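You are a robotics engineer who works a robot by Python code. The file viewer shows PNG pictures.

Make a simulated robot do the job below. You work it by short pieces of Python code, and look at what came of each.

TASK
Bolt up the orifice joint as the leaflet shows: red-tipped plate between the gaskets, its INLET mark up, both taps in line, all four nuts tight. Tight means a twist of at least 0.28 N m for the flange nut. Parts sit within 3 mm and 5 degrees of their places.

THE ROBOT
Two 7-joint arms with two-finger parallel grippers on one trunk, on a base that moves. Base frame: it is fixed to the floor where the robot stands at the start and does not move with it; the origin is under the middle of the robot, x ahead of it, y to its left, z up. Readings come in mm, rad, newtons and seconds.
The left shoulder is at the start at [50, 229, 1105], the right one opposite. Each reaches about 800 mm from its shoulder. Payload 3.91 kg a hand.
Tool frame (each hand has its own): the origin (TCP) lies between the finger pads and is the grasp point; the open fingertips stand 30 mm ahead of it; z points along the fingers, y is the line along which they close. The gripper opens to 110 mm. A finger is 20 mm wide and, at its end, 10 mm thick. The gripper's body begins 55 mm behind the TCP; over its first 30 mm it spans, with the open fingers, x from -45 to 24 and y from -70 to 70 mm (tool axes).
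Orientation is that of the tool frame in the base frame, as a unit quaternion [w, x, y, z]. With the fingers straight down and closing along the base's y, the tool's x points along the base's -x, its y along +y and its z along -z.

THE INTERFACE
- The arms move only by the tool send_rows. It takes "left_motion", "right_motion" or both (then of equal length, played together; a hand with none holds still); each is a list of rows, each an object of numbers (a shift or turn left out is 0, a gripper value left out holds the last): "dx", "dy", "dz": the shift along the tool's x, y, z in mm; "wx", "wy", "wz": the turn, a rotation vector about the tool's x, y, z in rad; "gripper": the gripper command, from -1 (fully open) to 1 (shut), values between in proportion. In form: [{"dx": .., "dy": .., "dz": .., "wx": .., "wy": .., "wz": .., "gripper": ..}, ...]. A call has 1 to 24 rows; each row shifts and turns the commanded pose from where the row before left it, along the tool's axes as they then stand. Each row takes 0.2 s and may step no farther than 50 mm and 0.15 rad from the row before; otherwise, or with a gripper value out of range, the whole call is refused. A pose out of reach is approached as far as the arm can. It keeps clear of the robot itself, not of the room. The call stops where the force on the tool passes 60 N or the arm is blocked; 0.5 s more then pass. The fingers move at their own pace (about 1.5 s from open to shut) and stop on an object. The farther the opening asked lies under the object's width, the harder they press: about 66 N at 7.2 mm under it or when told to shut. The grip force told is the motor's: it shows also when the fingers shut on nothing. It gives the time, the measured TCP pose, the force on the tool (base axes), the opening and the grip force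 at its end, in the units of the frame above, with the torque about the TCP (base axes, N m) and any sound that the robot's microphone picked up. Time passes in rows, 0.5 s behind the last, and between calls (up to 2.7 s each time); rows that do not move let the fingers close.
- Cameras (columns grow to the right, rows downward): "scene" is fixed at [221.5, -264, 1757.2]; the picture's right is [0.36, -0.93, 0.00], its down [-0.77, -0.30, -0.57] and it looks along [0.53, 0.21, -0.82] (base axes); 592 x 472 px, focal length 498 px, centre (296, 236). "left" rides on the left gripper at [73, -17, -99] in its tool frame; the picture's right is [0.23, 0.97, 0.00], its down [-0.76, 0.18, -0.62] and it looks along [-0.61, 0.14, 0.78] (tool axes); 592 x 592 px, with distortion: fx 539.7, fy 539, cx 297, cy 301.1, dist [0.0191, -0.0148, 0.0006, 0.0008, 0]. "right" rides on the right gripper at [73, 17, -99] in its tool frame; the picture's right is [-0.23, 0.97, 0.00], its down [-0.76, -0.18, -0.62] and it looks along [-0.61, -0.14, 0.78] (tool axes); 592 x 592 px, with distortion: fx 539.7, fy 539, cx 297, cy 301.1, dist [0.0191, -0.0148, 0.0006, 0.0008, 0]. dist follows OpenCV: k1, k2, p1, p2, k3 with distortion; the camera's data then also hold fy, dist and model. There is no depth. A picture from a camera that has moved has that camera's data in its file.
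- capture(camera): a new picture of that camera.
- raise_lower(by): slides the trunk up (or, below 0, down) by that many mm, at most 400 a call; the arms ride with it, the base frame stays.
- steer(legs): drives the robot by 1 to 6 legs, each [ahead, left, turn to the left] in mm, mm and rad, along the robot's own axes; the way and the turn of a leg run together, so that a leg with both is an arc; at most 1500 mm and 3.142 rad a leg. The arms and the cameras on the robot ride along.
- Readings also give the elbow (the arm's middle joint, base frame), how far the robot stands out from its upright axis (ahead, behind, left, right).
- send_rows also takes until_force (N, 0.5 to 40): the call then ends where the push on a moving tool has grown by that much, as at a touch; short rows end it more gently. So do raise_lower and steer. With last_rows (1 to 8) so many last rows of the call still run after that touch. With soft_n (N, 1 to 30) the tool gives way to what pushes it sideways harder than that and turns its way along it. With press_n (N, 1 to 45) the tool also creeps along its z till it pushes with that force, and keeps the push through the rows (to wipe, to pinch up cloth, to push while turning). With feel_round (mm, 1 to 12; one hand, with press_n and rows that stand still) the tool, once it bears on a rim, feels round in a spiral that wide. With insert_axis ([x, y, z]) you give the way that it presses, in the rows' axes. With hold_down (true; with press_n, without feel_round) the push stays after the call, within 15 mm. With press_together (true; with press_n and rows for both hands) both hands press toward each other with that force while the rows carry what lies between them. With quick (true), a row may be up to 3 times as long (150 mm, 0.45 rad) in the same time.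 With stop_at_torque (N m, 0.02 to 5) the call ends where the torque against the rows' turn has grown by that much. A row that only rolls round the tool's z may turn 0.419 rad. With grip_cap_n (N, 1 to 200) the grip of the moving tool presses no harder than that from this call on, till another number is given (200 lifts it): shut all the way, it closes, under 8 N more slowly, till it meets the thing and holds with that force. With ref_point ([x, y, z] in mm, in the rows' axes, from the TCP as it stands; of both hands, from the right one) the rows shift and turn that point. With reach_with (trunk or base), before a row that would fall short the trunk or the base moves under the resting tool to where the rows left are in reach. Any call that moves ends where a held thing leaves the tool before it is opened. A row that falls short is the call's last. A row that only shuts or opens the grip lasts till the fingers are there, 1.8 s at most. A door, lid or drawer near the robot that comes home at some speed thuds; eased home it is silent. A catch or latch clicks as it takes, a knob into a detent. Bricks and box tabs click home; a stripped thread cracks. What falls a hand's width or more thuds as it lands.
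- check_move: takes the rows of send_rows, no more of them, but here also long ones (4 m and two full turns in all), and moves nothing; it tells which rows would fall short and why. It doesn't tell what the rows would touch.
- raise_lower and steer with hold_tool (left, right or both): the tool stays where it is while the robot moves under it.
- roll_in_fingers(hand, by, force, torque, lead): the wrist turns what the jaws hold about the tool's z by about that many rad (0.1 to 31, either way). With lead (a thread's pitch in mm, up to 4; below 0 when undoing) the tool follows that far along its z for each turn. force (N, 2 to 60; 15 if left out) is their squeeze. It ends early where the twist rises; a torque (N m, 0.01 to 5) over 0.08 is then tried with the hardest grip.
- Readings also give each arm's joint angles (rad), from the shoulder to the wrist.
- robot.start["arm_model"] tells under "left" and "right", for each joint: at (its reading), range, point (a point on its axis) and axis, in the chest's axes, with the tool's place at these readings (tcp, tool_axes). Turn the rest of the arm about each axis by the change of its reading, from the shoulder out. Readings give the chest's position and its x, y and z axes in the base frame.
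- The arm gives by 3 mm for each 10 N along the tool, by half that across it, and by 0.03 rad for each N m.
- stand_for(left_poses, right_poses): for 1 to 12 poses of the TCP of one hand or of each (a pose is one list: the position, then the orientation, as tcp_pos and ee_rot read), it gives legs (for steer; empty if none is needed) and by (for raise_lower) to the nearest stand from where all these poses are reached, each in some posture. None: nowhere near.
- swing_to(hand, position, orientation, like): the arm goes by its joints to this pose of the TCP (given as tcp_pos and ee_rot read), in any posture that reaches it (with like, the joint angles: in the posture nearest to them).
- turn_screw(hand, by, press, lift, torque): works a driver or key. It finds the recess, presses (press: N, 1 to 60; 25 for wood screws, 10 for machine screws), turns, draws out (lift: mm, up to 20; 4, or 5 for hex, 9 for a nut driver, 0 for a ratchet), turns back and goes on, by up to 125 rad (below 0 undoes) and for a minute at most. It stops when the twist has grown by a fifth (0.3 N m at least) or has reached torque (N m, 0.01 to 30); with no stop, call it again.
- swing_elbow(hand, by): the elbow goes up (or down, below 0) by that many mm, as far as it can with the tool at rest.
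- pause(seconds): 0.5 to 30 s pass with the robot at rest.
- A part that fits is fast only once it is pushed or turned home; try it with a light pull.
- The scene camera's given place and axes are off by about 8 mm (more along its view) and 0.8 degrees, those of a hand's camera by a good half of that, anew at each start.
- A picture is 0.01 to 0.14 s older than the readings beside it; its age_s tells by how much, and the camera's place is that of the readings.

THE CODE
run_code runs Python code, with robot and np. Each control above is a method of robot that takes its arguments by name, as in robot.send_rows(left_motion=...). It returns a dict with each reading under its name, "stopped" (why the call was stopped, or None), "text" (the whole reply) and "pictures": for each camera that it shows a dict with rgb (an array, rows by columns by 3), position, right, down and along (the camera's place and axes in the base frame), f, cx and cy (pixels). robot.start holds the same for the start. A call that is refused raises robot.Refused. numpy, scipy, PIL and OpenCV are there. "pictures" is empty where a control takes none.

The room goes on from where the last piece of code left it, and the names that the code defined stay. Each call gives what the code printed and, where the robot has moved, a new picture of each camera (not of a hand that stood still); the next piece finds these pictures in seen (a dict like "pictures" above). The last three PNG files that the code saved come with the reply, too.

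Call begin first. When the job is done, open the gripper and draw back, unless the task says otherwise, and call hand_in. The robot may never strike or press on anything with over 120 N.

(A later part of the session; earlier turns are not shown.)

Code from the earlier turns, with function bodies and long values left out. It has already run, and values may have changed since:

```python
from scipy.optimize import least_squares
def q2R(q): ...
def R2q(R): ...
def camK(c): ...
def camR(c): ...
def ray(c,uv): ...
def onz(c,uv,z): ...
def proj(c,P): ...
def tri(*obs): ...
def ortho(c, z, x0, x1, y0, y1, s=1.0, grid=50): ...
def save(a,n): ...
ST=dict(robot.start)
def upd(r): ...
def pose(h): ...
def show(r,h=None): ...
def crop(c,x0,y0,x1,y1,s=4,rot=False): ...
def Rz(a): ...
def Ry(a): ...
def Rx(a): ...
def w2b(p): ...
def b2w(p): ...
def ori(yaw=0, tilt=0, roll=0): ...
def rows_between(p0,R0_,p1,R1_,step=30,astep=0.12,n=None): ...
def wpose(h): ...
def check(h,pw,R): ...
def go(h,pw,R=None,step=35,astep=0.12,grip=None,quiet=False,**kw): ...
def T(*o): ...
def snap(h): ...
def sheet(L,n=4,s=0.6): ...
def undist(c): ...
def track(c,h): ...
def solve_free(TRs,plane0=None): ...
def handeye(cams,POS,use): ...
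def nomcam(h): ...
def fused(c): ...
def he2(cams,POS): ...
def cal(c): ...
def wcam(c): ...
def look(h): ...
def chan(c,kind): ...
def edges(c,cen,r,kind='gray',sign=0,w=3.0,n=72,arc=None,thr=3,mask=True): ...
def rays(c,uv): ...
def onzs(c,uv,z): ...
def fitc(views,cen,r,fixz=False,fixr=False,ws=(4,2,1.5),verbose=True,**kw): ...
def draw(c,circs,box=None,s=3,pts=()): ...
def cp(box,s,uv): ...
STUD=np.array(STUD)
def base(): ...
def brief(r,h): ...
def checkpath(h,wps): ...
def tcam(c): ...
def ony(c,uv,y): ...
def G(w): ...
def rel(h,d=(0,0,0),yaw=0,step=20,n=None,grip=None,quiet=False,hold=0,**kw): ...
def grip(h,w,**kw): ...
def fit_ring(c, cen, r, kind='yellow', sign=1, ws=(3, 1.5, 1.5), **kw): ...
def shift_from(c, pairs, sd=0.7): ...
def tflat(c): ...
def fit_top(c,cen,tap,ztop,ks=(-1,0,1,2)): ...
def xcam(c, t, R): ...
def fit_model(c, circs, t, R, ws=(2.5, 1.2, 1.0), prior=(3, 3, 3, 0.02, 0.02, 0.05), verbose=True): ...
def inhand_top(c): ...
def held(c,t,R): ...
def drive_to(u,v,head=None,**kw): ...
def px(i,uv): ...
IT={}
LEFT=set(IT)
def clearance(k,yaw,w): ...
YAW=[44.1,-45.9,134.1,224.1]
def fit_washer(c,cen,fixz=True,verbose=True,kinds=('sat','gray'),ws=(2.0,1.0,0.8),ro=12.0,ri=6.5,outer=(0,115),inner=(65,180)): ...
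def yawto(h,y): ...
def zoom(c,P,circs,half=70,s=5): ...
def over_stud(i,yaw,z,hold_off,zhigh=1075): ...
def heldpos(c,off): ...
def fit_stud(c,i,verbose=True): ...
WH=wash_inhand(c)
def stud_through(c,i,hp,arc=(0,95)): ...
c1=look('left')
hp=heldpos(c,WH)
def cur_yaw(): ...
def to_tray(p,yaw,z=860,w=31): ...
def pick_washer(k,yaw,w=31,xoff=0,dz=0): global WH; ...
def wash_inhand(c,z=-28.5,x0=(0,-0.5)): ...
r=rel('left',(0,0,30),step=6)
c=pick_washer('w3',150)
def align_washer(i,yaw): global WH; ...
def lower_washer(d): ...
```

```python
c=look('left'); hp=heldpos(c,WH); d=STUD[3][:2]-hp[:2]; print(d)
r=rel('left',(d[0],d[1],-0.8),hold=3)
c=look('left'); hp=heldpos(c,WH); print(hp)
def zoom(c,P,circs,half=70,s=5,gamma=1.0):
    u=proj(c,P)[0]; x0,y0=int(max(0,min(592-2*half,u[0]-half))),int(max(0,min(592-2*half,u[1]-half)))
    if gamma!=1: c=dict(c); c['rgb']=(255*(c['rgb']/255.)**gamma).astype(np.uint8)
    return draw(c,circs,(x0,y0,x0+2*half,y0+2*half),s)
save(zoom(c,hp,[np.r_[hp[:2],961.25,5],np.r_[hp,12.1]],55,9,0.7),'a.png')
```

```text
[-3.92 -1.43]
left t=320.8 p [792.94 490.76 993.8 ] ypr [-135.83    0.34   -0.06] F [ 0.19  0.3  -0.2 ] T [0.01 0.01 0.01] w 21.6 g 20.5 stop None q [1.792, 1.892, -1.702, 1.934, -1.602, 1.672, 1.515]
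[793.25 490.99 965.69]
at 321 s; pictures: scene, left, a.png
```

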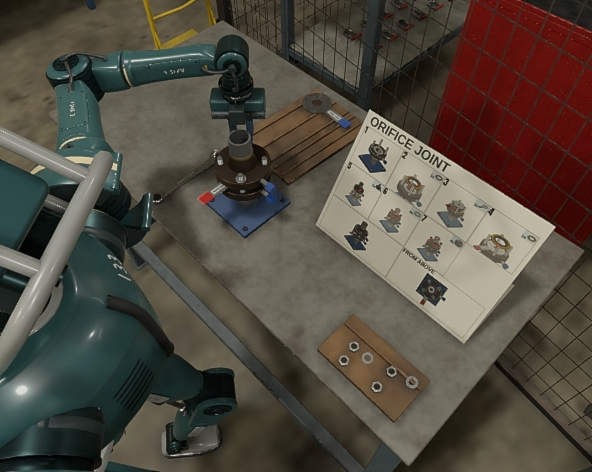

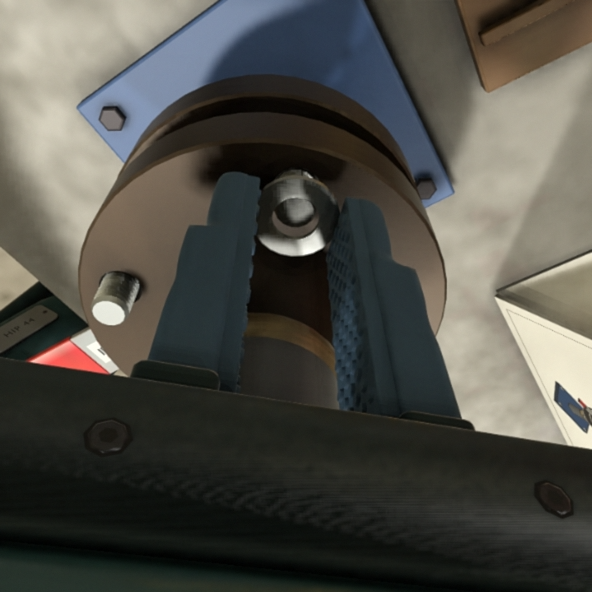

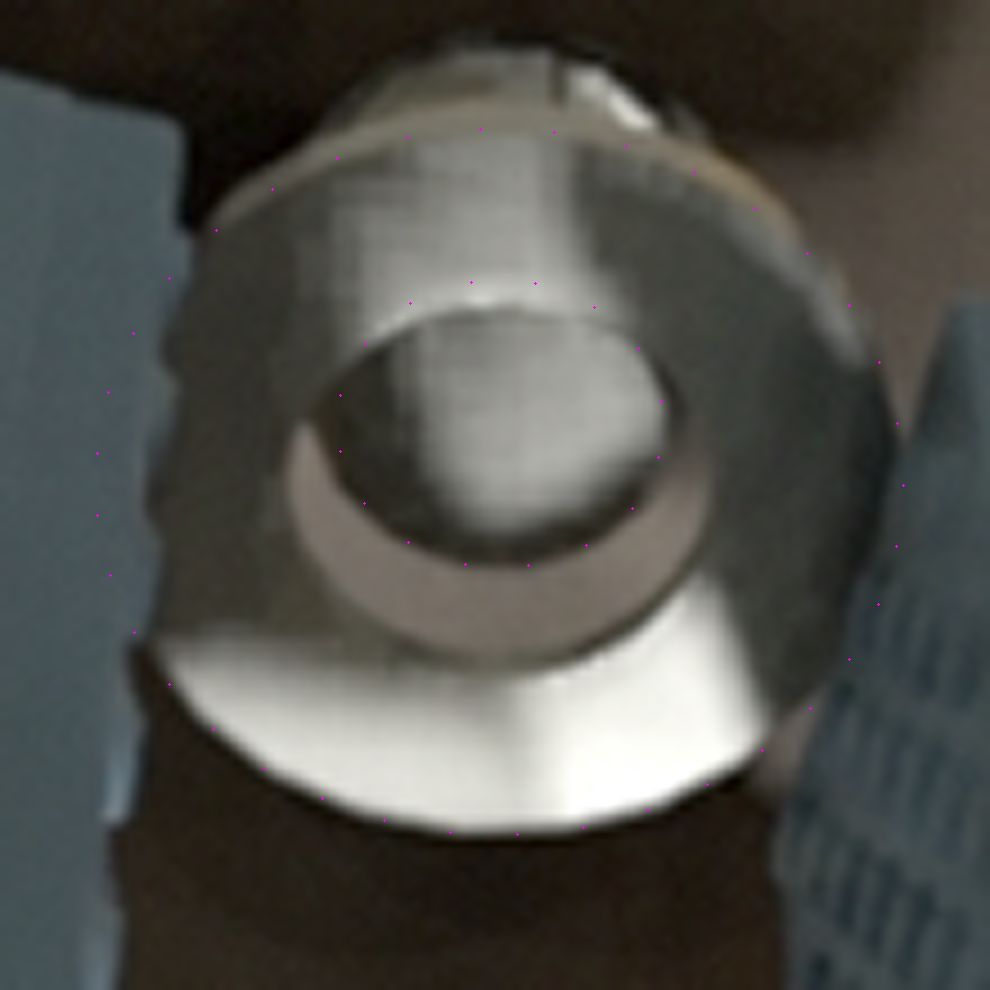

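```python
WH[0]=-0.85
ok=lower_washer(np.array([-0.25,-0.24])/0.6); print(ok)
```

```text
left t=324.6 p [792.63 492.7  987.  ] ypr [-135.83    0.34   -0.06] F [0.18 0.08 0.3 ] T [-0.02  0.01  0.01] w 21.6 g 20.2 stop None q [1.782, 1.894, -1.716, 1.936, -1.607, 1.649, 1.515]
left t=329.5 p [792.98 490.67 977.2 ] ypr [-135.83    0.34   -0.06] F [0.05 0.13 0.4 ] T [-0.03 -0.    0.  ] w 21.6 g 19.3 stop stopped in row 22 (left hand): the force on the tool changed by as much as was asked; the commanded pose now lies on the row's line, as far along as the tool got q [1.766, 1.894, -1.735, 1.936, -1.616, 1.616, 1.515]
    ["stopped in row 22 (left hand): the force on the tool changed by as much as was asked; the commanded pose now lies on the row's line, as far along as the tool got"]
washer at [792.95 491.32 948.72]
left t=330.1 p [792.98 490.67 977.2 ] ypr [-135.83    0.34   -0.06] F [-0.01  0.76 -0.2 ] T [-0.   -0.02 -0.01] w 29.6 g 0.1 stop None q [1.766, 1.894, -1.735, 1.936, -1.616, 1.616, 1.517]
left t=331.5 p [ 793.79  490.81 1009.1 ] ypr [-135.83    0.34   -0.06] F [-0.53  0.2   0.1 ] T [-0.01 -0.    0.01] w 29.6 g 0.1 stop None q [1.778, 1.887, -1.648, 1.932, -1.583, 1.709, 1.517]
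True
at 332 s; pictures: scene, left, b.png
```

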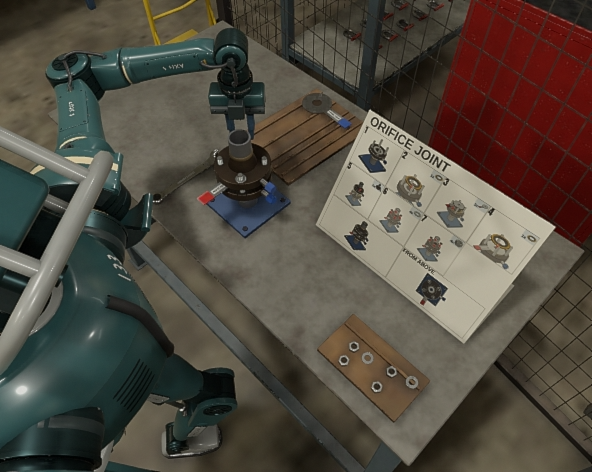

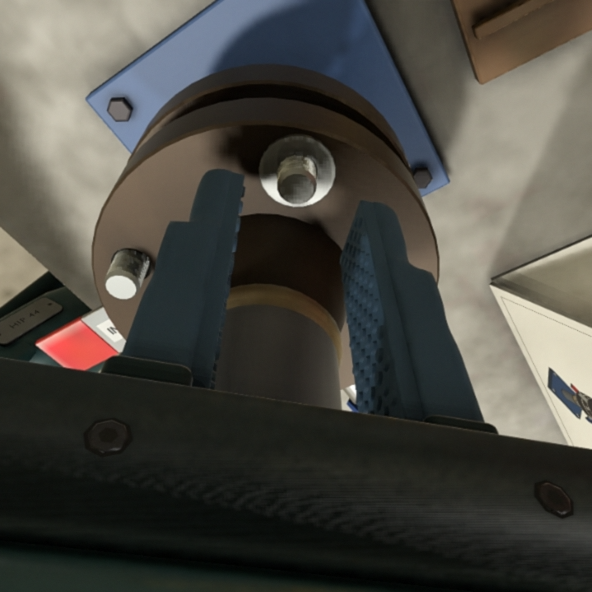

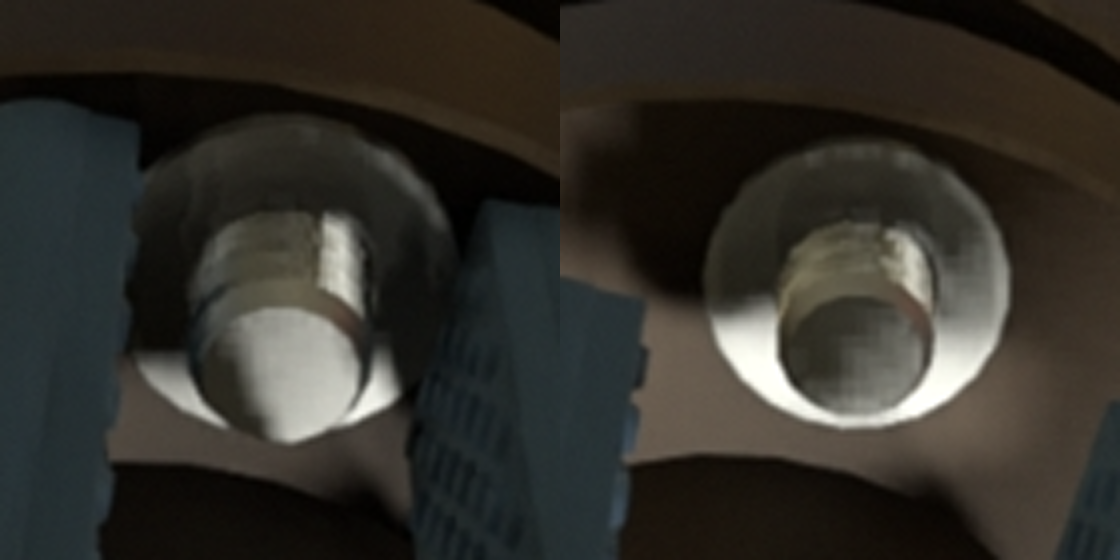

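```python
c=pick_washer('w4',0,dz=7.6)
```

```text
left t=342.0 p [ 676.37 -101.84  867.4 ] ypr [-0.12  0.11  0.02] F [-0.04  0.09 -0.4 ] T [0.01 0.01 0.01] w 30.6 g 0.1 stop None q [1.4, 0.016, -1.667, 0.853, -1.637, 1.386, -1.592]
washer [ 675.16 -102.17  821.2 ] n 154 mad 0.13
off [ -1.69   0.02 -46.46]
left t=343.4 p [ 674.28 -101.56  851.9 ] ypr [-0.12  0.09  0.14] F [ 0.02 -0.54  0.4 ] T [0.   0.   0.01] w 30.6 g 0.0 stop None q [1.375, 0.003, -1.677, 0.833, -1.648, 1.361, -1.599]
left t=346.4 p [ 673.39 -103.26  849.3 ] ypr [-0.12  0.11  0.02] F [0.64 1.27 0.1 ] T [ 0.05 -0.01 -0.01] w 30.6 g 0.0 stop stopped in row 12 (left hand): the force on the tool changed by as much as was asked; the commanded pose now lies on the row's line, as far along as the tool got q [1.368, -0.002, -1.679, 0.822, -1.649, 1.354, -1.602]
    ["stopped in row 12 (left hand): the force on the tool changed by as much as was asked; the commanded pose now lies on the row's line, as far along as the tool got"]
[ 673.7  -102.81  848.64]
left t=348.4 p [ 673.63 -103.05  849.2 ] ypr [-0.12 -0.    0.  ] F [-0.51 -0.33  0.2 ] T [0.02 0.04 0.  ] w 21.6 g 19.8 stop None q [1.368, -0.002, -1.679, 0.822, -1.649, 1.354, -1.602]
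left t=350.7 p [ 673.89 -102.16  874.7 ] ypr [-0.24  0.14 -0.09] F [-0.51 -0.33  0.2 ] T [ 0.   -0.01 -0.03] w 21.7 g 19.8 stop None q [1.41, 0.023, -1.663, 0.878, -1.635, 1.395, -1.578]
washer [ -0.39  -0.34 -27.8 ] n 105 mad 0.15
WH [ -0.34  -0.25 -28.5 ]
at 351 s; pictures: scene, left, a.png
```

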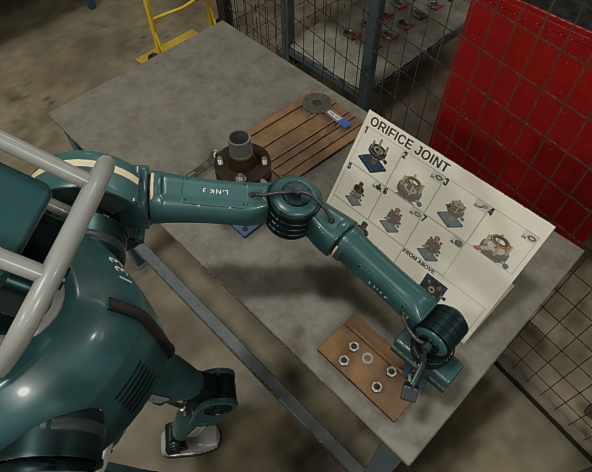

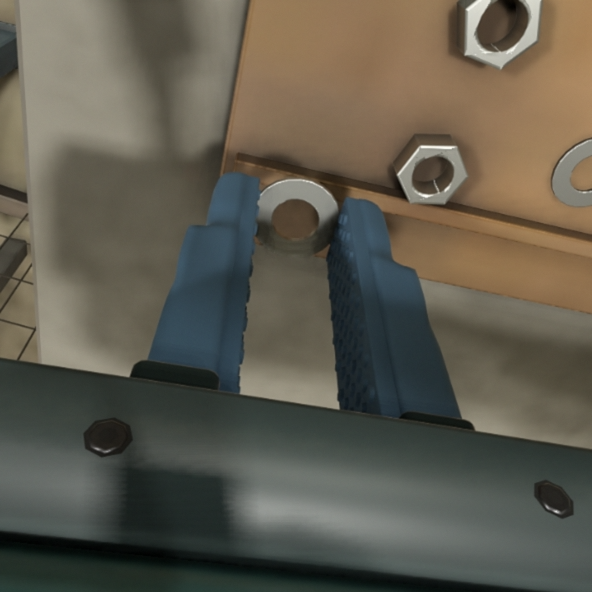

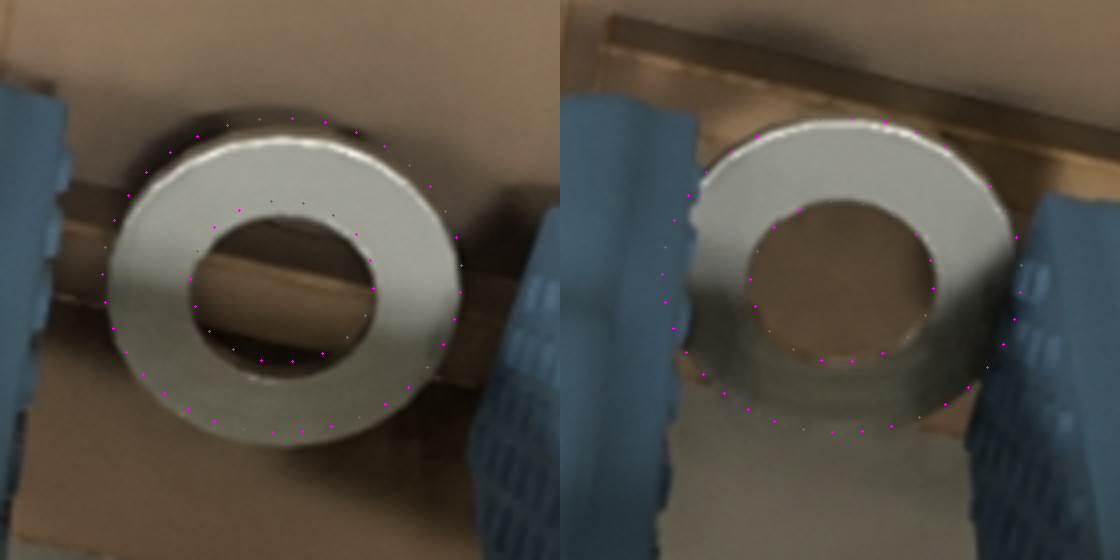

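```python
def stud_through(c,i,hp,arc=(0,90)):
    best=None
    for sg in (-1,1,0):
        x=np.r_[(hp[:2]+STUD[i][:2])/2,961.25]; ok=True
        for w in (1.2,0.6,0.5):
            e=edges(c,x,5.1,kind='gray',sign=sg,w=w,arc=arc,thr=1.0,n=60,mask=False)
            if len(e)<6: ok=False;break
            s=least_squares(lambda y:np.linalg.norm(onzs(c,e,x[2])[:,:2]-y,axis=1)-5.1,x[:2],loss='cauchy',f_scale=0.1); x[:2]=s.x
        if not ok: continue
        sc=(np.abs(s.fun)<0.15).sum()
        if np.linalg.norm(x[:2]-STUD[i][:2])<1.8 and sc>=17 and (best is None or sc>best[0]): best=(sc,x.copy())
    print('through',best); return None if best is None else best[1]
def settle(n=3): return upd(robot.send_rows(left_motion=[dict(dx=0)]*n))
def align_washer(i,yaw):
    r=over_stud(i,yaw,1026,WH); settle()
    c0=look('left'); s=fit_stud(c0,i); hp=heldpos(c0,WH)
    tgt=s[:2] if s is not None and np.linalg.norm(s[:2]-STUD[i][:2])<1.8 else STUD[i][:2]
    d=tgt-hp[:2]; print('d',d,'WH now',wash_inhand(c0,x0=WH))
    r=rel('left',(d[0],d[1],965.3-hp[2]),step=5,hold=3,quiet=True)
    ims=[zoom(c0,(np.r_[tgt,960]+hp)/2,[np.r_[tgt,960.25,6],np.r_[hp,12.1]],60,5,0.7)]
    for it in range(2):
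        c=look('left'); hp=heldpos(c,WH); x=stud_through(c,i,hp)
        ims.append(zoom(c,hp,[np.r_[hp[:2],961.25,5],np.r_[hp,12.1]],60,5,0.7))
        d=(STUD[i][:2] if x is None else x[:2])-hp[:2]; print(hp,d)
        if x is None or np.linalg.norm(d)<0.35 or it==1: break
        rel('left',(d[0],d[1],-0.3),hold=2,quiet=True)
    save(np.hstack(ims),'a.png'); return d
d=align_washer(2,YAW[2])
```

```text
left t=358.3 p [ 791.66  422.23 1024.4 ] ypr [134.14   0.02   0.57] F [-0.52 -0.56  0.5 ] T [ 0.02 -0.    0.01] w 21.7 g 19.5 stop None q [1.613, 1.723, -1.464, 1.972, -1.508, 1.705, 0.152]
circle [792.95 422.19 960.25   6.  ] n [48] mad 0.28
d [ 1.03 -0.22] WH now [ -0.28  -0.13 -28.5 ]
through (np.int64(25), array([792.24, 422.82, 961.25]))
[793.22 422.48 965.39] [-0.98  0.33]
through (np.int64(25), array([791.92, 422.22, 961.25]))
[792.07 422.76 964.99] [-0.15 -0.55]
at 362 s; pictures: scene, left, a.png
```

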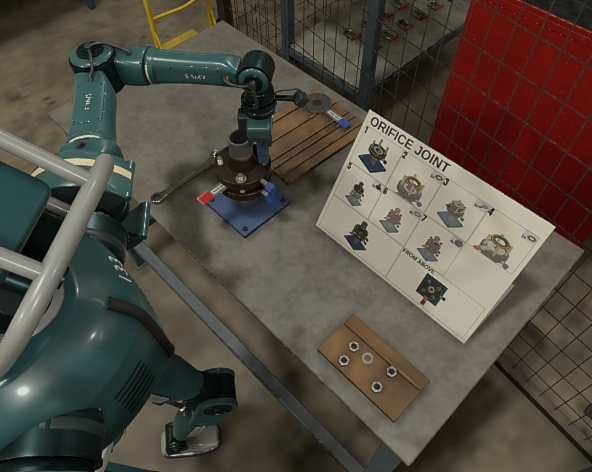

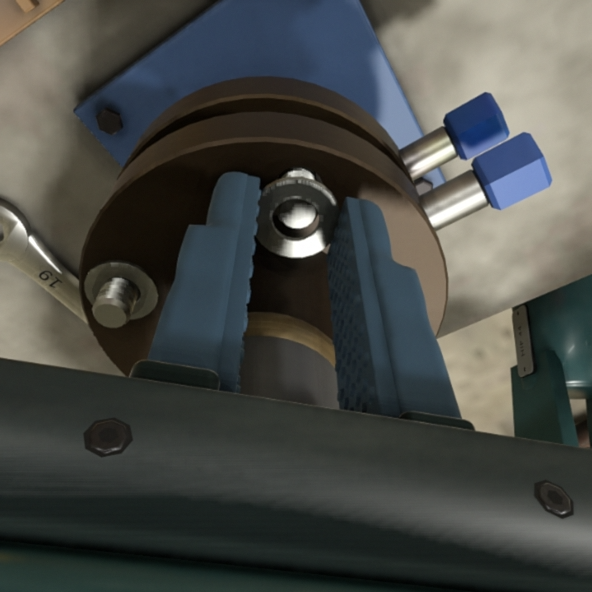

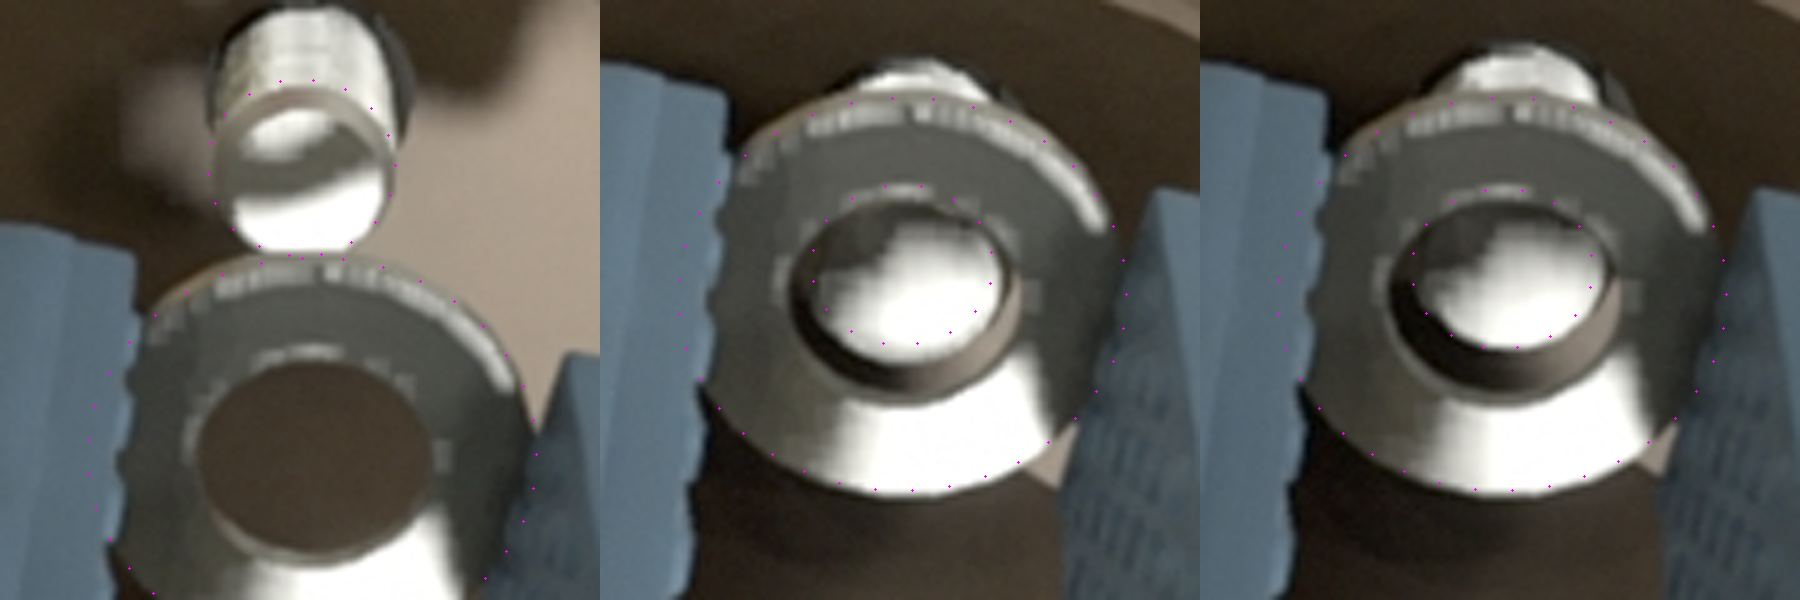

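```python
r=rel('left',(d[0]*0.8,d[1]*0.8,-0.3),hold=2,quiet=True)
ok=lower_washer(np.zeros(2)); print(ok)
def clearance2(k,yaw,w,xoff,wclosed=22):
    R=Rz(np.radians(yaw))[:2,:2]; best=99
    pts=np.array([(x-xoff,s*y) for s in(1,-1) for x in np.linspace(-10,10,11) for y in np.linspace(wclosed/2,w/2+10,8)])@R.T+IT[k][:2]
    for j in LEFT-{k}: best=min(best,np.linalg.norm(pts-IT[j][:2],axis=1).min()-(12 if j[0]=='w' else 11))
    ur=679.3+(pts[:,1]-70)*0.0125
    return min(best,(np.abs(pts[:,0]-ur)-3).min())
print(LEFT)
res=sorted([(round(clearance2('w1',y,28,xo),1),y,xo) for y in range(0,180,3) for xo in range(-6,7)],reverse=True)
print(res[:25])
```

```text
left t=366.3 p [791.01 421.72 987.2 ] ypr [134.14   0.02   0.57] F [ 0.08 -0.18  0.3 ] T [-0.03  0.01  0.01] w 21.7 g 19.5 stop None q [1.541, 1.733, -1.529, 1.983, -1.552, 1.578, 0.148]
left t=370.5 p [791.68 421.69 978.7 ] ypr [134.14   0.02   0.57] F [0.46 0.2  0.4 ] T [-0.   -0.02  0.02] w 21.7 g 20.0 stop stopped in row 19 (left hand): the force on the tool changed by as much as was asked; the commanded pose now lies on the row's line, as far along as the tool got q [1.525, 1.735, -1.541, 1.983, -1.562, 1.55, 0.147]
    ["stopped in row 19 (left hand): the force on the tool changed by as much as was asked; the commanded pose now lies on the row's line, as far along as the tool got"]
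washer at [792.33 422.04 949.78]
left t=371.1 p [791.68 421.69 978.7 ] ypr [134.14   0.02   0.57] F [ 0.25  0.44 -1.  ] T [0.   0.02 0.01] w 29.4 g 0.0 stop None q [1.525, 1.735, -1.541, 1.983, -1.562, 1.55, 0.147]
left t=372.4 p [ 792.12  422.43 1007.7 ] ypr [134.14   0.02   0.57] F [-0.51  0.65  1.1 ] T [-0.    0.01 -0.02] w 29.4 g 0.1 stop None q [1.555, 1.73, -1.47, 1.977, -1.525, 1.646, 0.148]
True
{'w1', 'n3', 'n1', 'n4', 'n2'}
[(np.float64(2.5), 36, 6), (np.float64(1.8), 33, 6), (np.float64(1.7), 36, 5), (np.float64(1.6), 39, 6), (np.float64(0.9), 39, 5), (np.float64(0.9), 36, 4), (np.float64(0.9), 33, 5), (np.float64(0.8), 42, 6), (np.float64(0.8), 30, 6), (np.float64(0.1), 45, 6), (np.float64(0.1), 42, 5), (np.float64(0.1), 39, 4), (np.float64(0.1), 36, 3), (np.float64(0.1), 33, 4), (np.float64(0.0), 30, 5), (np.float64(-0.0), 27, 6), (np.float64(-0.3), 135, -5), (np.float64(-0.3), 132, -6), (np.float64(-0.4), 138, -4), (np.float64(-0.6), 141, -3), (np.float64(-0.6), 48, 6), (np.float64(-0.6), 45, 5), (np.float64(-0.6), 42, 4), (np.float64(-0.7), 39, 3), (np.float64(-0.8), 36, 2)]
at 372 s; pictures: scene, left, b.png
```

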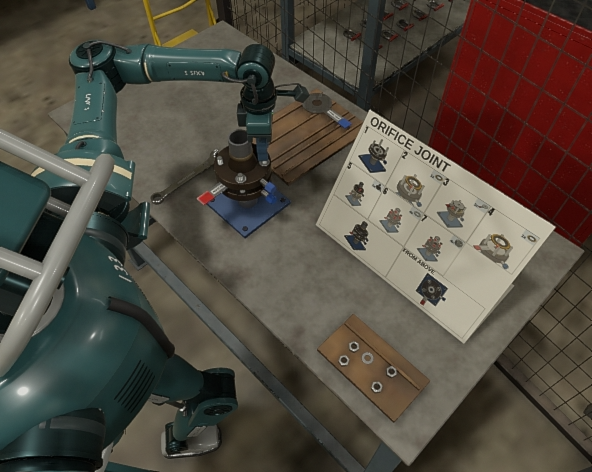

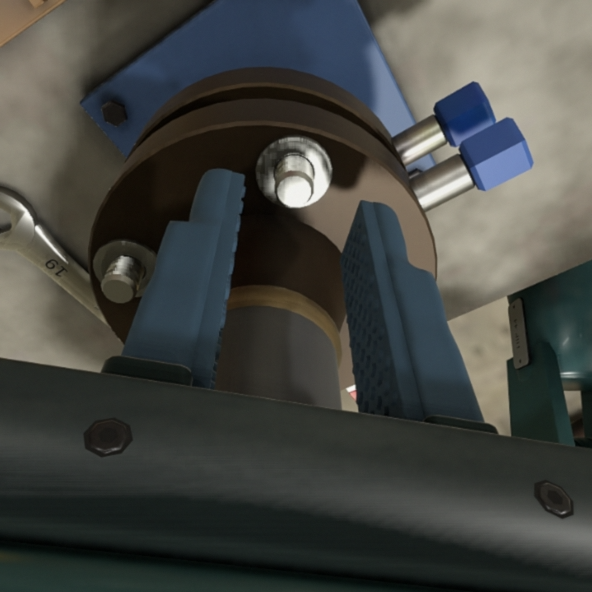

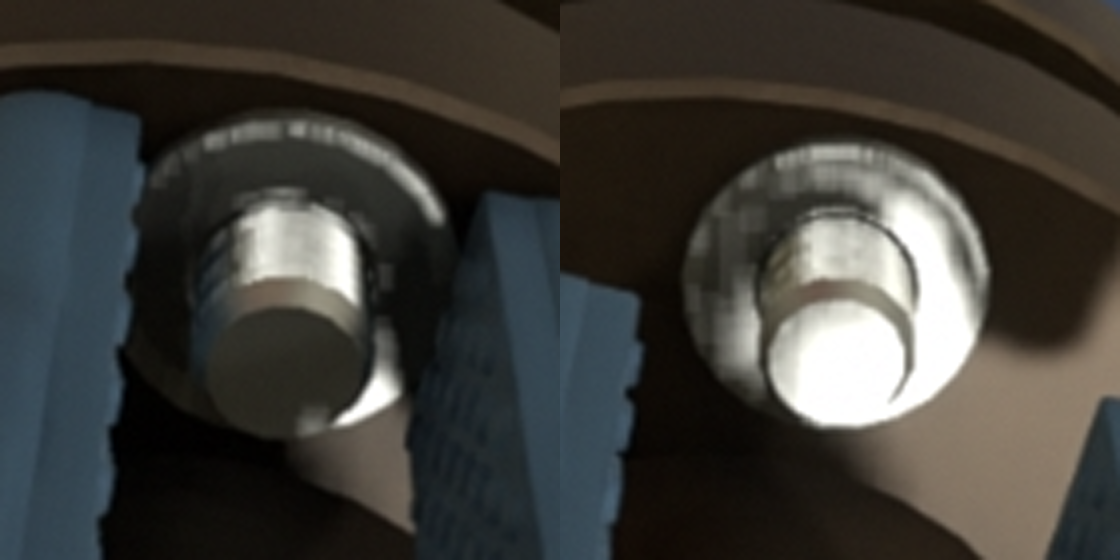

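```python
to_tray(IT['w1'],30,860,2)
c=look('left'); print(c['tcp'])
r=rel('left',(IT['w1'][0]-c['tcp'][0],IT['w1'][1]-c['tcp'][1],847.5-c['tcp'][2]),step=4,hold=1,until_force=2.5)
r=rel('left',(0,0,-6),step=0.4,until_force=2.0)
c=look('left'); print(c['tcp'])
if abs(c['tcp'][2]-844.2)<1.3:
    r=rel('left',(-26,-13,0),step=2,press_n=2.5)
    r=rel('left',(0,0,20),step=5); grip('left',31)
    c=look('left'); save(ortho(c,814,590,700,-80,50,6,10),'a.png')
```

```text
left t=379.5 p [654.7  -10.74 860.1 ] ypr [29.85  0.01  0.11] F [ 0.42 -0.47  0.1 ] T [-0.01 -0.    0.02] w 0.1 g 0.1 stop None q [1.351, 0.356, -1.634, 1.445, -1.759, 1.41, -0.812]
[654.65  -9.75 859.62]
left t=380.7 p [656.2   -8.44 848.8 ] ypr [29.85  0.01  0.11] F [-0.8   0.08 -0.5 ] T [-0.02 -0.04  0.  ] w 0.1 g 0.1 stop None q [1.332, 0.351, -1.642, 1.428, -1.772, 1.391, -0.819]
left t=384.1 p [656.25 -10.28 844.6 ] ypr [29.85  0.01  0.11] F [ 0.82  0.36 -0.1 ] T [-0.01 -0.03 -0.01] w 0.1 g 0.1 stop stopped in row 15 (left hand): the force on the tool changed by as much as was asked; the commanded pose now lies on the row's line, as far along as the tool got q [1.325, 0.349, -1.646, 1.417, -1.777, 1.382, -0.824]
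    ["stopped in row 15 (left hand): the force on the tool changed by as much as was asked; the commanded pose now lies on the row's line, as far along as the tool got"]
[656.47 -10.69 843.46]
left t=387.5 p [631.6  -22.78 844.3 ] ypr [30.08  0.11 -0.01] F [ 1.29 -0.2   2.7 ] T [ 0.02 -0.01  0.04] w 0.1 g 0.0 stop None q [1.321, 0.293, -1.649, 1.424, -1.791, 1.391, -0.759]
left t=388.6 p [630.55 -23.13 863.4 ] ypr [30.08  0.11 -0.01] F [ 0.15  1.16 -0.3 ] T [ 0.01 -0.01  0.01] w 0.1 g 0.0 stop None q [1.351, 0.3, -1.632, 1.447, -1.766, 1.424, -0.75]
left t=389.4 p [630.6 -23.  863.4] ypr [30.08  0.11 -0.01] F [ 0.24 -0.55  0.5 ] T [0.02 0.01 0.  ] w 31.1 g 0.0 stop None q [1.351, 0.3, -1.632, 1.449, -1.766, 1.424, -0.75]
at 389 s; pictures: scene, left, a.png
```

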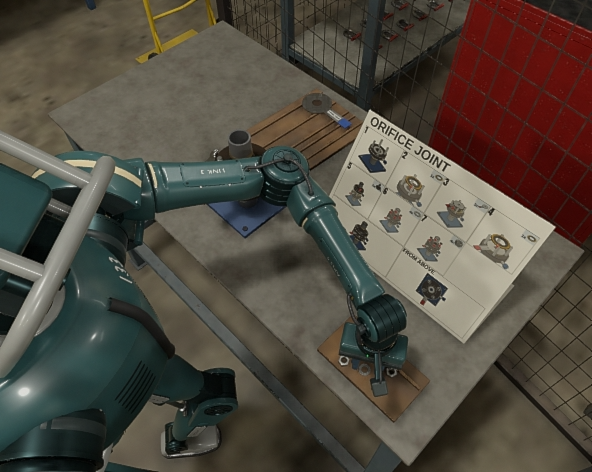

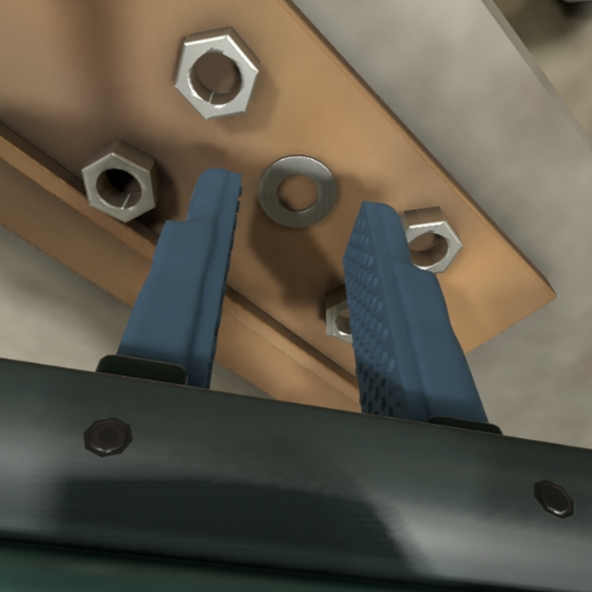

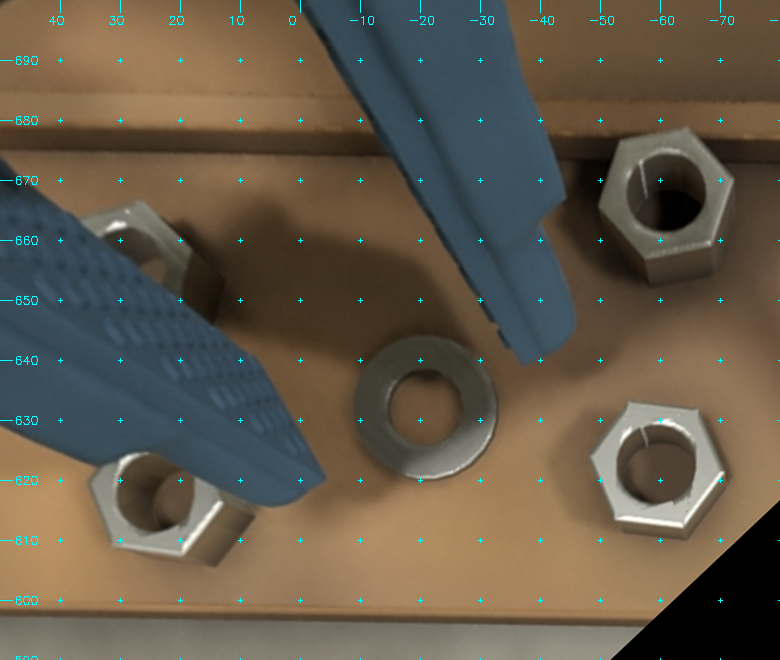

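```python
print('elbow',b2w(ST['left_elbow']))
IT['w1']=np.array([632.1,-21,814.5])
print([(y,round(clearance('w1',y,31),1)) for y in range(45,136,15)])
rel('left',(0,0,20),quiet=True)
c=pick_washer('w1',88)
print('elbow',b2w(ST['left_elbow']))
s=STUD[1]
for y in (-45.9,-30,-15):
    print(y,checkpath('left',[([632,0,960],ori(88)),([690,230,1075],ori(30)),([s[0],s[1],1075],ori(y)),([s[0],s[1],978],ori(y))])[:250])
```

```text
elbow [ 696.21  267.84 1102.7 ]
[(45, np.float64(4.5)), (60, np.float64(7.7)), (75, np.float64(13.7)), (90, np.float64(17.4)), (105, np.float64(13.7)), (120, np.float64(7.5)), (135, np.float64(2.7))]
left t=394.0 p [632.07 -20.39 860.4 ] ypr [87.89 -0.06 -0.1 ] F [-0.58  0.07  1.4 ] T [-0.01 -0.01  0.01] w 31.1 g 0.2 stop None q [1.311, 0.311, -1.588, 1.456, -1.808, 1.449, 0.251]
washer [632.71 -20.37 814.  ] n 147 mad 0.16
off [  0.28  -0.53 -46.13]
left t=395.2 p [632.35 -21.03 844.9 ] ypr [87.89 -0.06 -0.1 ] F [-0.31 -0.03 -0.6 ] T [ 0.   -0.03 -0.01] w 31.1 g 0.0 stop None q [1.29, 0.302, -1.6, 1.435, -1.826, 1.424, 0.244]
left t=397.8 p [632.28 -20.62 842.5 ] ypr [87.89 -0.06 -0.1 ] F [ 0.37  1.15 -0.7 ] T [-0.02  0.01  0.01] w 31.1 g 0.0 stop stopped in row 10 (left hand): the force on the tool changed by as much as was asked; the commanded pose now lies on the row's line, as far along as the tool got q [1.285, 0.302, -1.602, 1.429, -1.829, 1.419, 0.243]
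    ["stopped in row 10 (left hand): the force on the tool changed by as much as was asked; the commanded pose now lies on the row's line, as far along as the tool got"]
[632.66 -20.05 842.06]
left t=399.8 p [632.28 -20.62 842.5 ] ypr [87.89 -0.22 -0.13] F [-0.05 -0.13  0.  ] T [-0.   -0.02  0.01] w 21.6 g 20.0 stop None q [1.285, 0.302, -1.602, 1.429, -1.829, 1.419, 0.243]
left t=402.0 p [631.69 -20.01 866.8 ] ypr [88.3   0.12  0.19] F [ 0.29  0.34 -0.2 ] T [0.01 0.   0.04] w 21.6 g 19.4 stop None q [1.321, 0.311, -1.578, 1.457, -1.794, 1.466, 0.257]
washer [ -0.59  -0.44 -27.8 ] n 129 mad 0.19
WH [ -0.18  -0.33 -28.5 ]
elbow [ 699.33  269.43 1097.6 ]
-45.9 left hand would fall short: row 5, 6 (row 5: joint 6, 7 at its end (1 is at the shoulder); short by 7.0 mm and 0.035 rad; another posture of the arm reaches the last pose; with reach_with the robot looks for a place from which the rows are in reach)
-30 every row is in reach
-15 every row is in reach
at 402 s; pictures: scene, left, a.png
```

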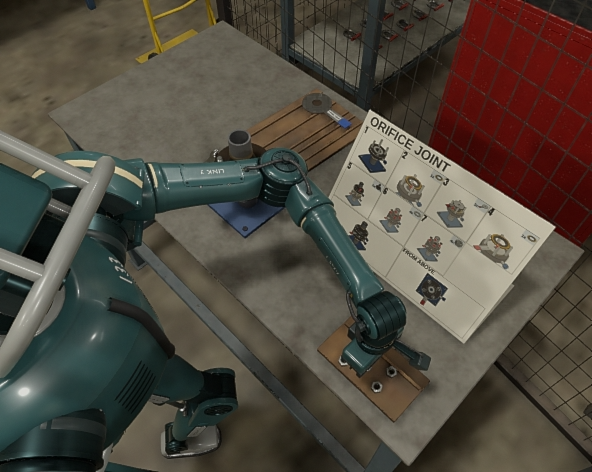

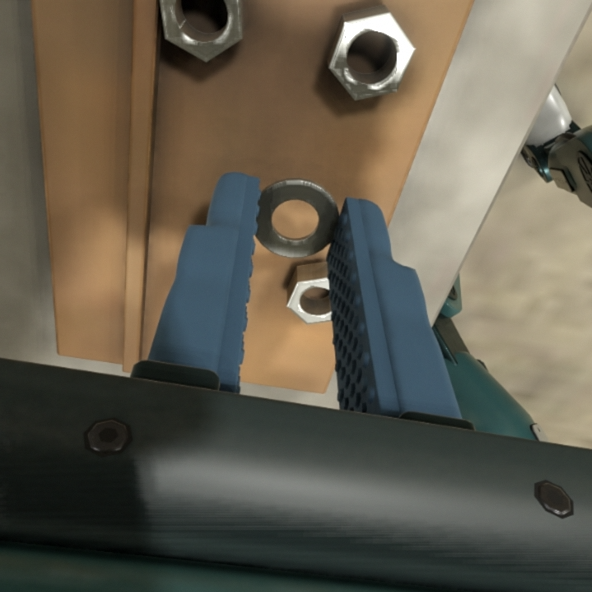

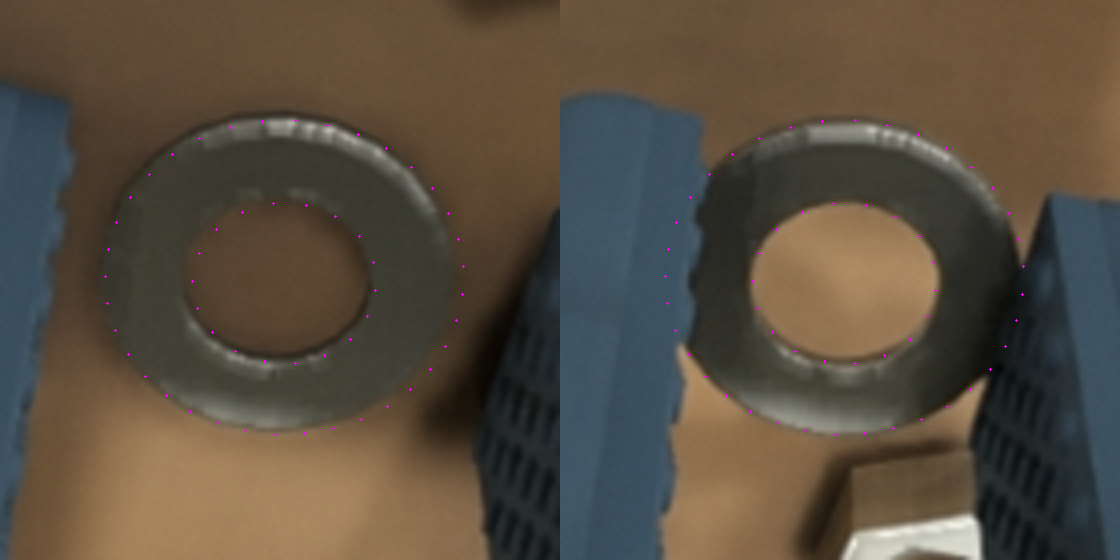

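```python
rel('left',(0,0,60),quiet=True)
r=upd(robot.swing_elbow(hand='left',by=100)); brief(r,'left'); print('elbow',b2w(ST['left_elbow']))
t=checkpath('left',[([632,10,960],ori(88)),([690,230,1075],ori(30)),([s[0],s[1],1075],ori(-28)),([s[0],s[1],978],ori(-28))]); print(t)
if 'every' in t: d=align_washer(1,-28)
```

```text
left t=404.4 p [631.31 -20.39 928.3 ] ypr [88.3   0.13 -0.22] F [-0.54  0.97 -0.1 ] T [-0.03  0.01  0.  ] w 21.6 g 20.2 stop None q [1.77, 0.26, -2.009, 1.518, -1.346, 1.204, 0.272]
elbow [ 697.59  254.03 1223.5 ]
every row is in reach
left t=411.0 p [ 724.59  492.12 1026.7 ] ypr [-28.17  -0.15   0.05] F [ 0.05  1.12 -0.9 ] T [0.01 0.   0.01] w 21.6 g 20.0 stop None q [1.759, 2.054, -1.553, 2.19, -1.536, 1.775, -2.794]
circle [723.42 492.32 960.25   6.  ] n [48] mad 0.19
d [-1.22  0.12] WH now [  0.08  -0.16 -28.5 ]
through (np.int64(17), array([722.42, 492.14, 961.25]))
[723.71 491.26 965.36] [-1.29  0.87]
through None
[722.19 492.47 965.43] [1.46 0.33]
at 414 s; pictures: scene, left, a.png
```

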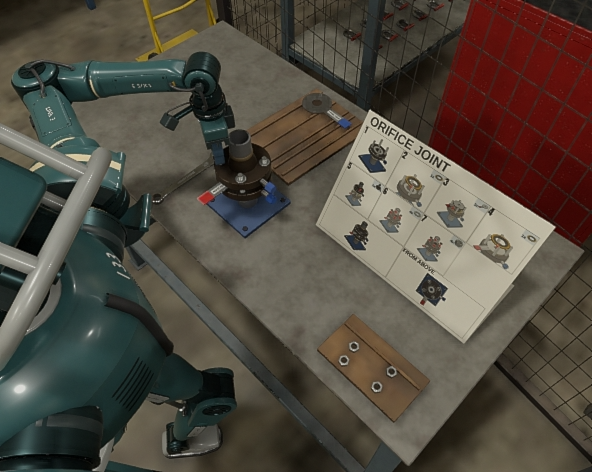

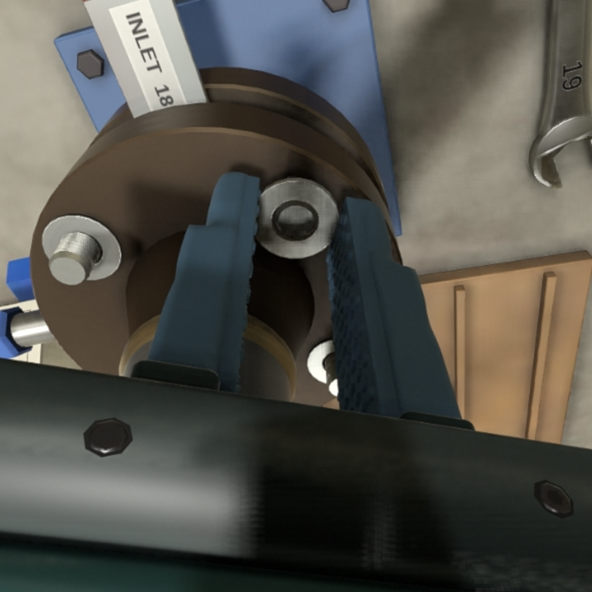

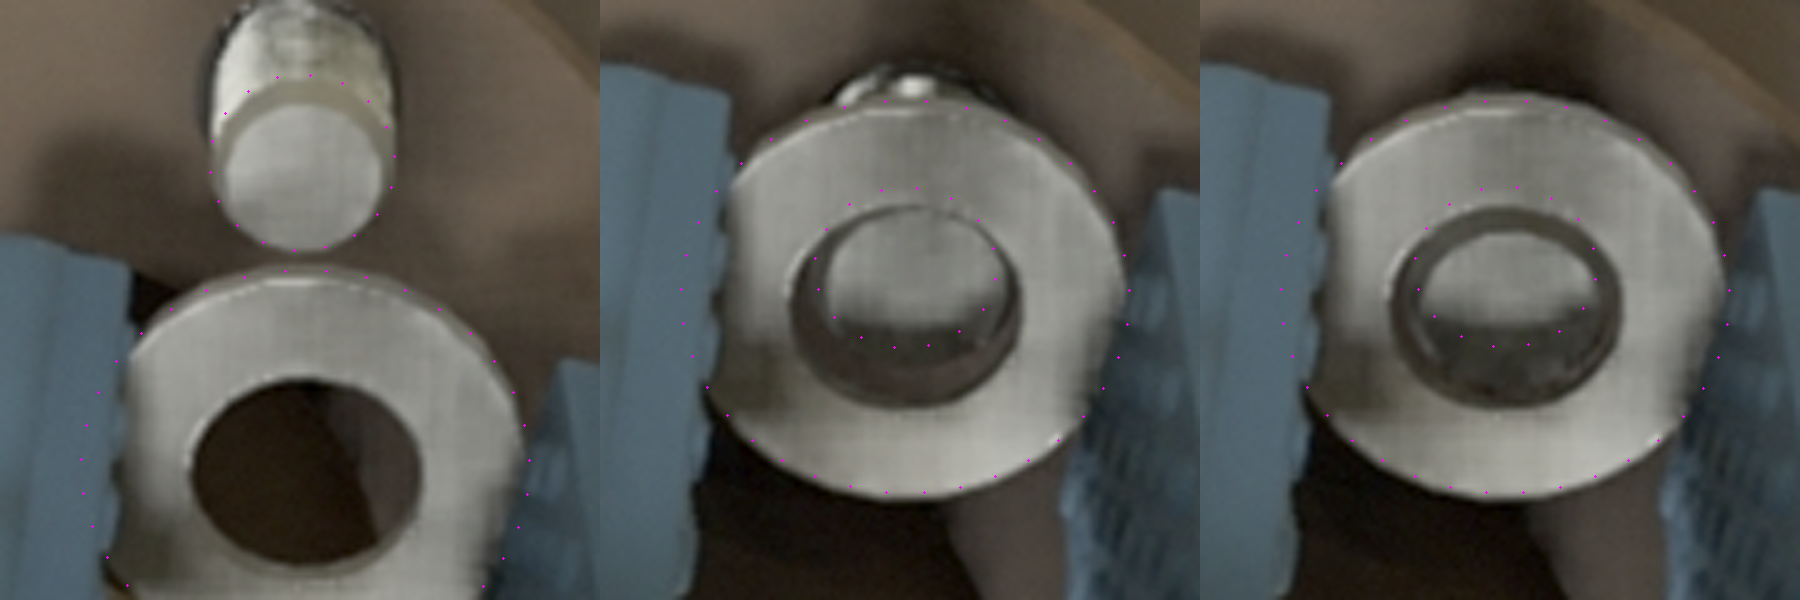

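```python
r=rel('left',(2.3,-0.45,-0.8),hold=3)
c=look('left'); hp=heldpos(c,WH); print(hp)
save(zoom(c,hp,[np.r_[hp[:2],961.25,5],np.r_[hp,12.1]],55,9,0.7),'a.png')
```

```text
left t=415.3 p [723.06 492.1  992.  ] ypr [-28.17  -0.     0.  ] F [0.46 0.2  1.1 ] T [-0.02  0.   -0.01] w 21.6 g 19.7 stop None q [1.714, 2.073, -1.649, 2.203, -1.6, 1.651, -2.803]
[723.19 492.09 963.82]
at 415 s; pictures: scene, a.png
```

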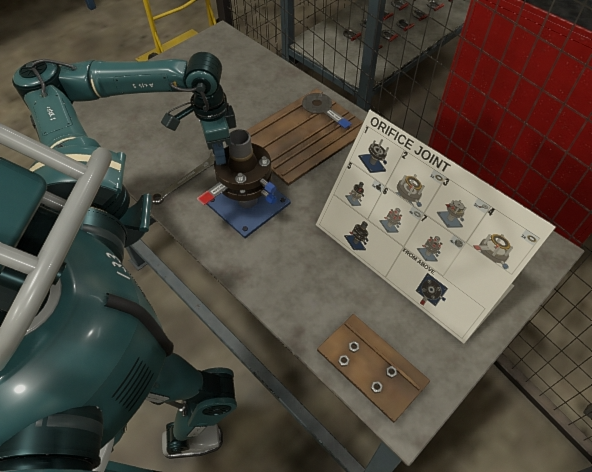

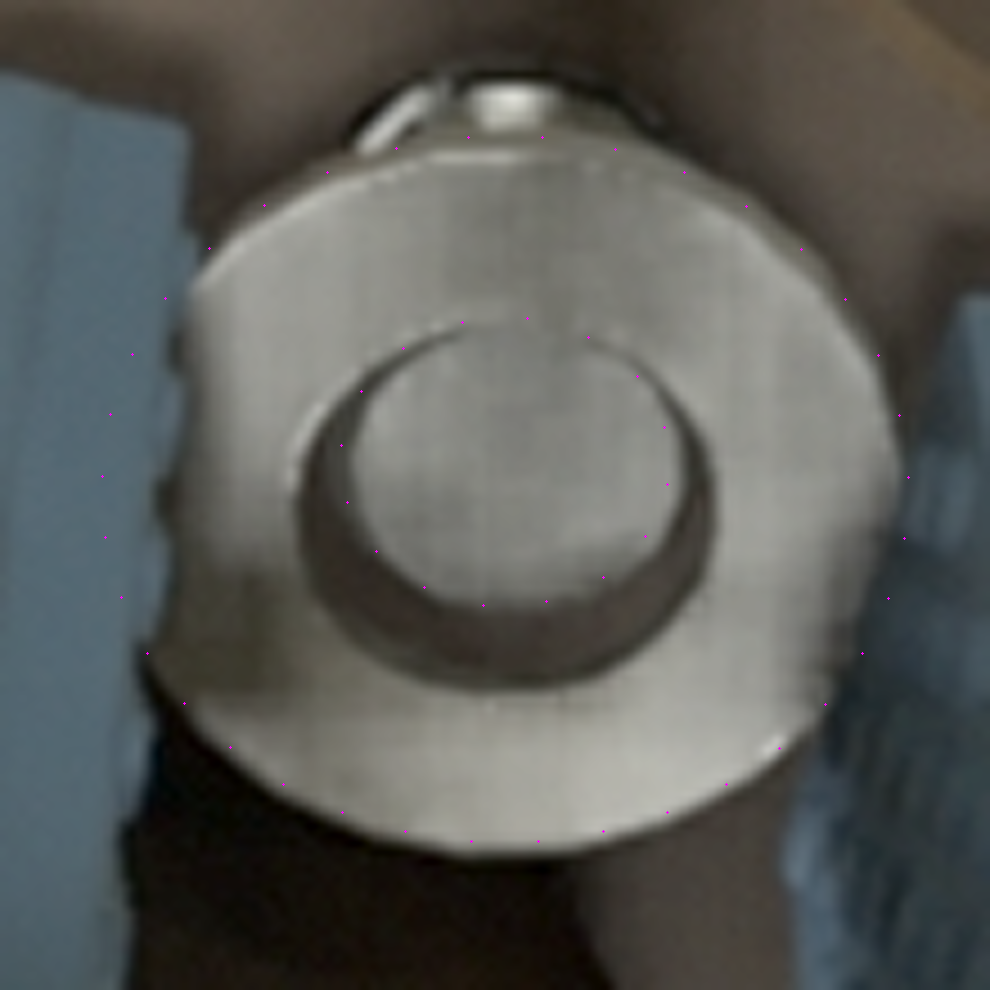

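```python
ok=lower_washer(np.array([0.25,0.28])/0.6); print(ok)
```

```text
left t=419.1 p [723.88 492.24 987.  ] ypr [-28.17  -0.     0.  ] F [ 0.54  1.   -0.7 ] T [-0.02 -0.01 -0.02] w 21.6 g 19.5 stop None q [1.707, 2.075, -1.667, 2.203, -1.611, 1.628, -2.803]
left t=423.3 p [722.64 493.56 977.1 ] ypr [-28.17  -0.     0.  ] F [-0.7  -0.64  0.5 ] T [ 0.01 -0.01 -0.02] w 21.6 g 19.7 stop stopped in row 18 (left hand): the force on the tool changed by as much as was asked; the commanded pose now lies on the row's line, as far along as the tool got q [1.703, 2.077, -1.682, 2.203, -1.621, 1.611, -2.805]
    ["stopped in row 18 (left hand): the force on the tool changed by as much as was asked; the commanded pose now lies on the row's line, as far along as the tool got"]
washer at [723.29 492.77 948.91]
left t=423.9 p [722.64 493.56 977.1 ] ypr [-28.17  -0.     0.  ] F [-0.4   0.92 -0.1 ] T [-0.01 -0.03  0.01] w 29.7 g 0.0 stop None q [1.703, 2.077, -1.682, 2.203, -1.621, 1.611, -2.805]
left t=425.2 p [ 723.98  492.51 1007.1 ] ypr [-28.17   0.1    0.05] F [ 0.45 -0.02 -0.1 ] T [-0.02 -0.01 -0.02] w 29.7 g 0.0 stop None q [1.71, 2.07, -1.58, 2.201, -1.559, 1.702, -2.801]
True
at 425 s; pictures: scene, left, b.png
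```

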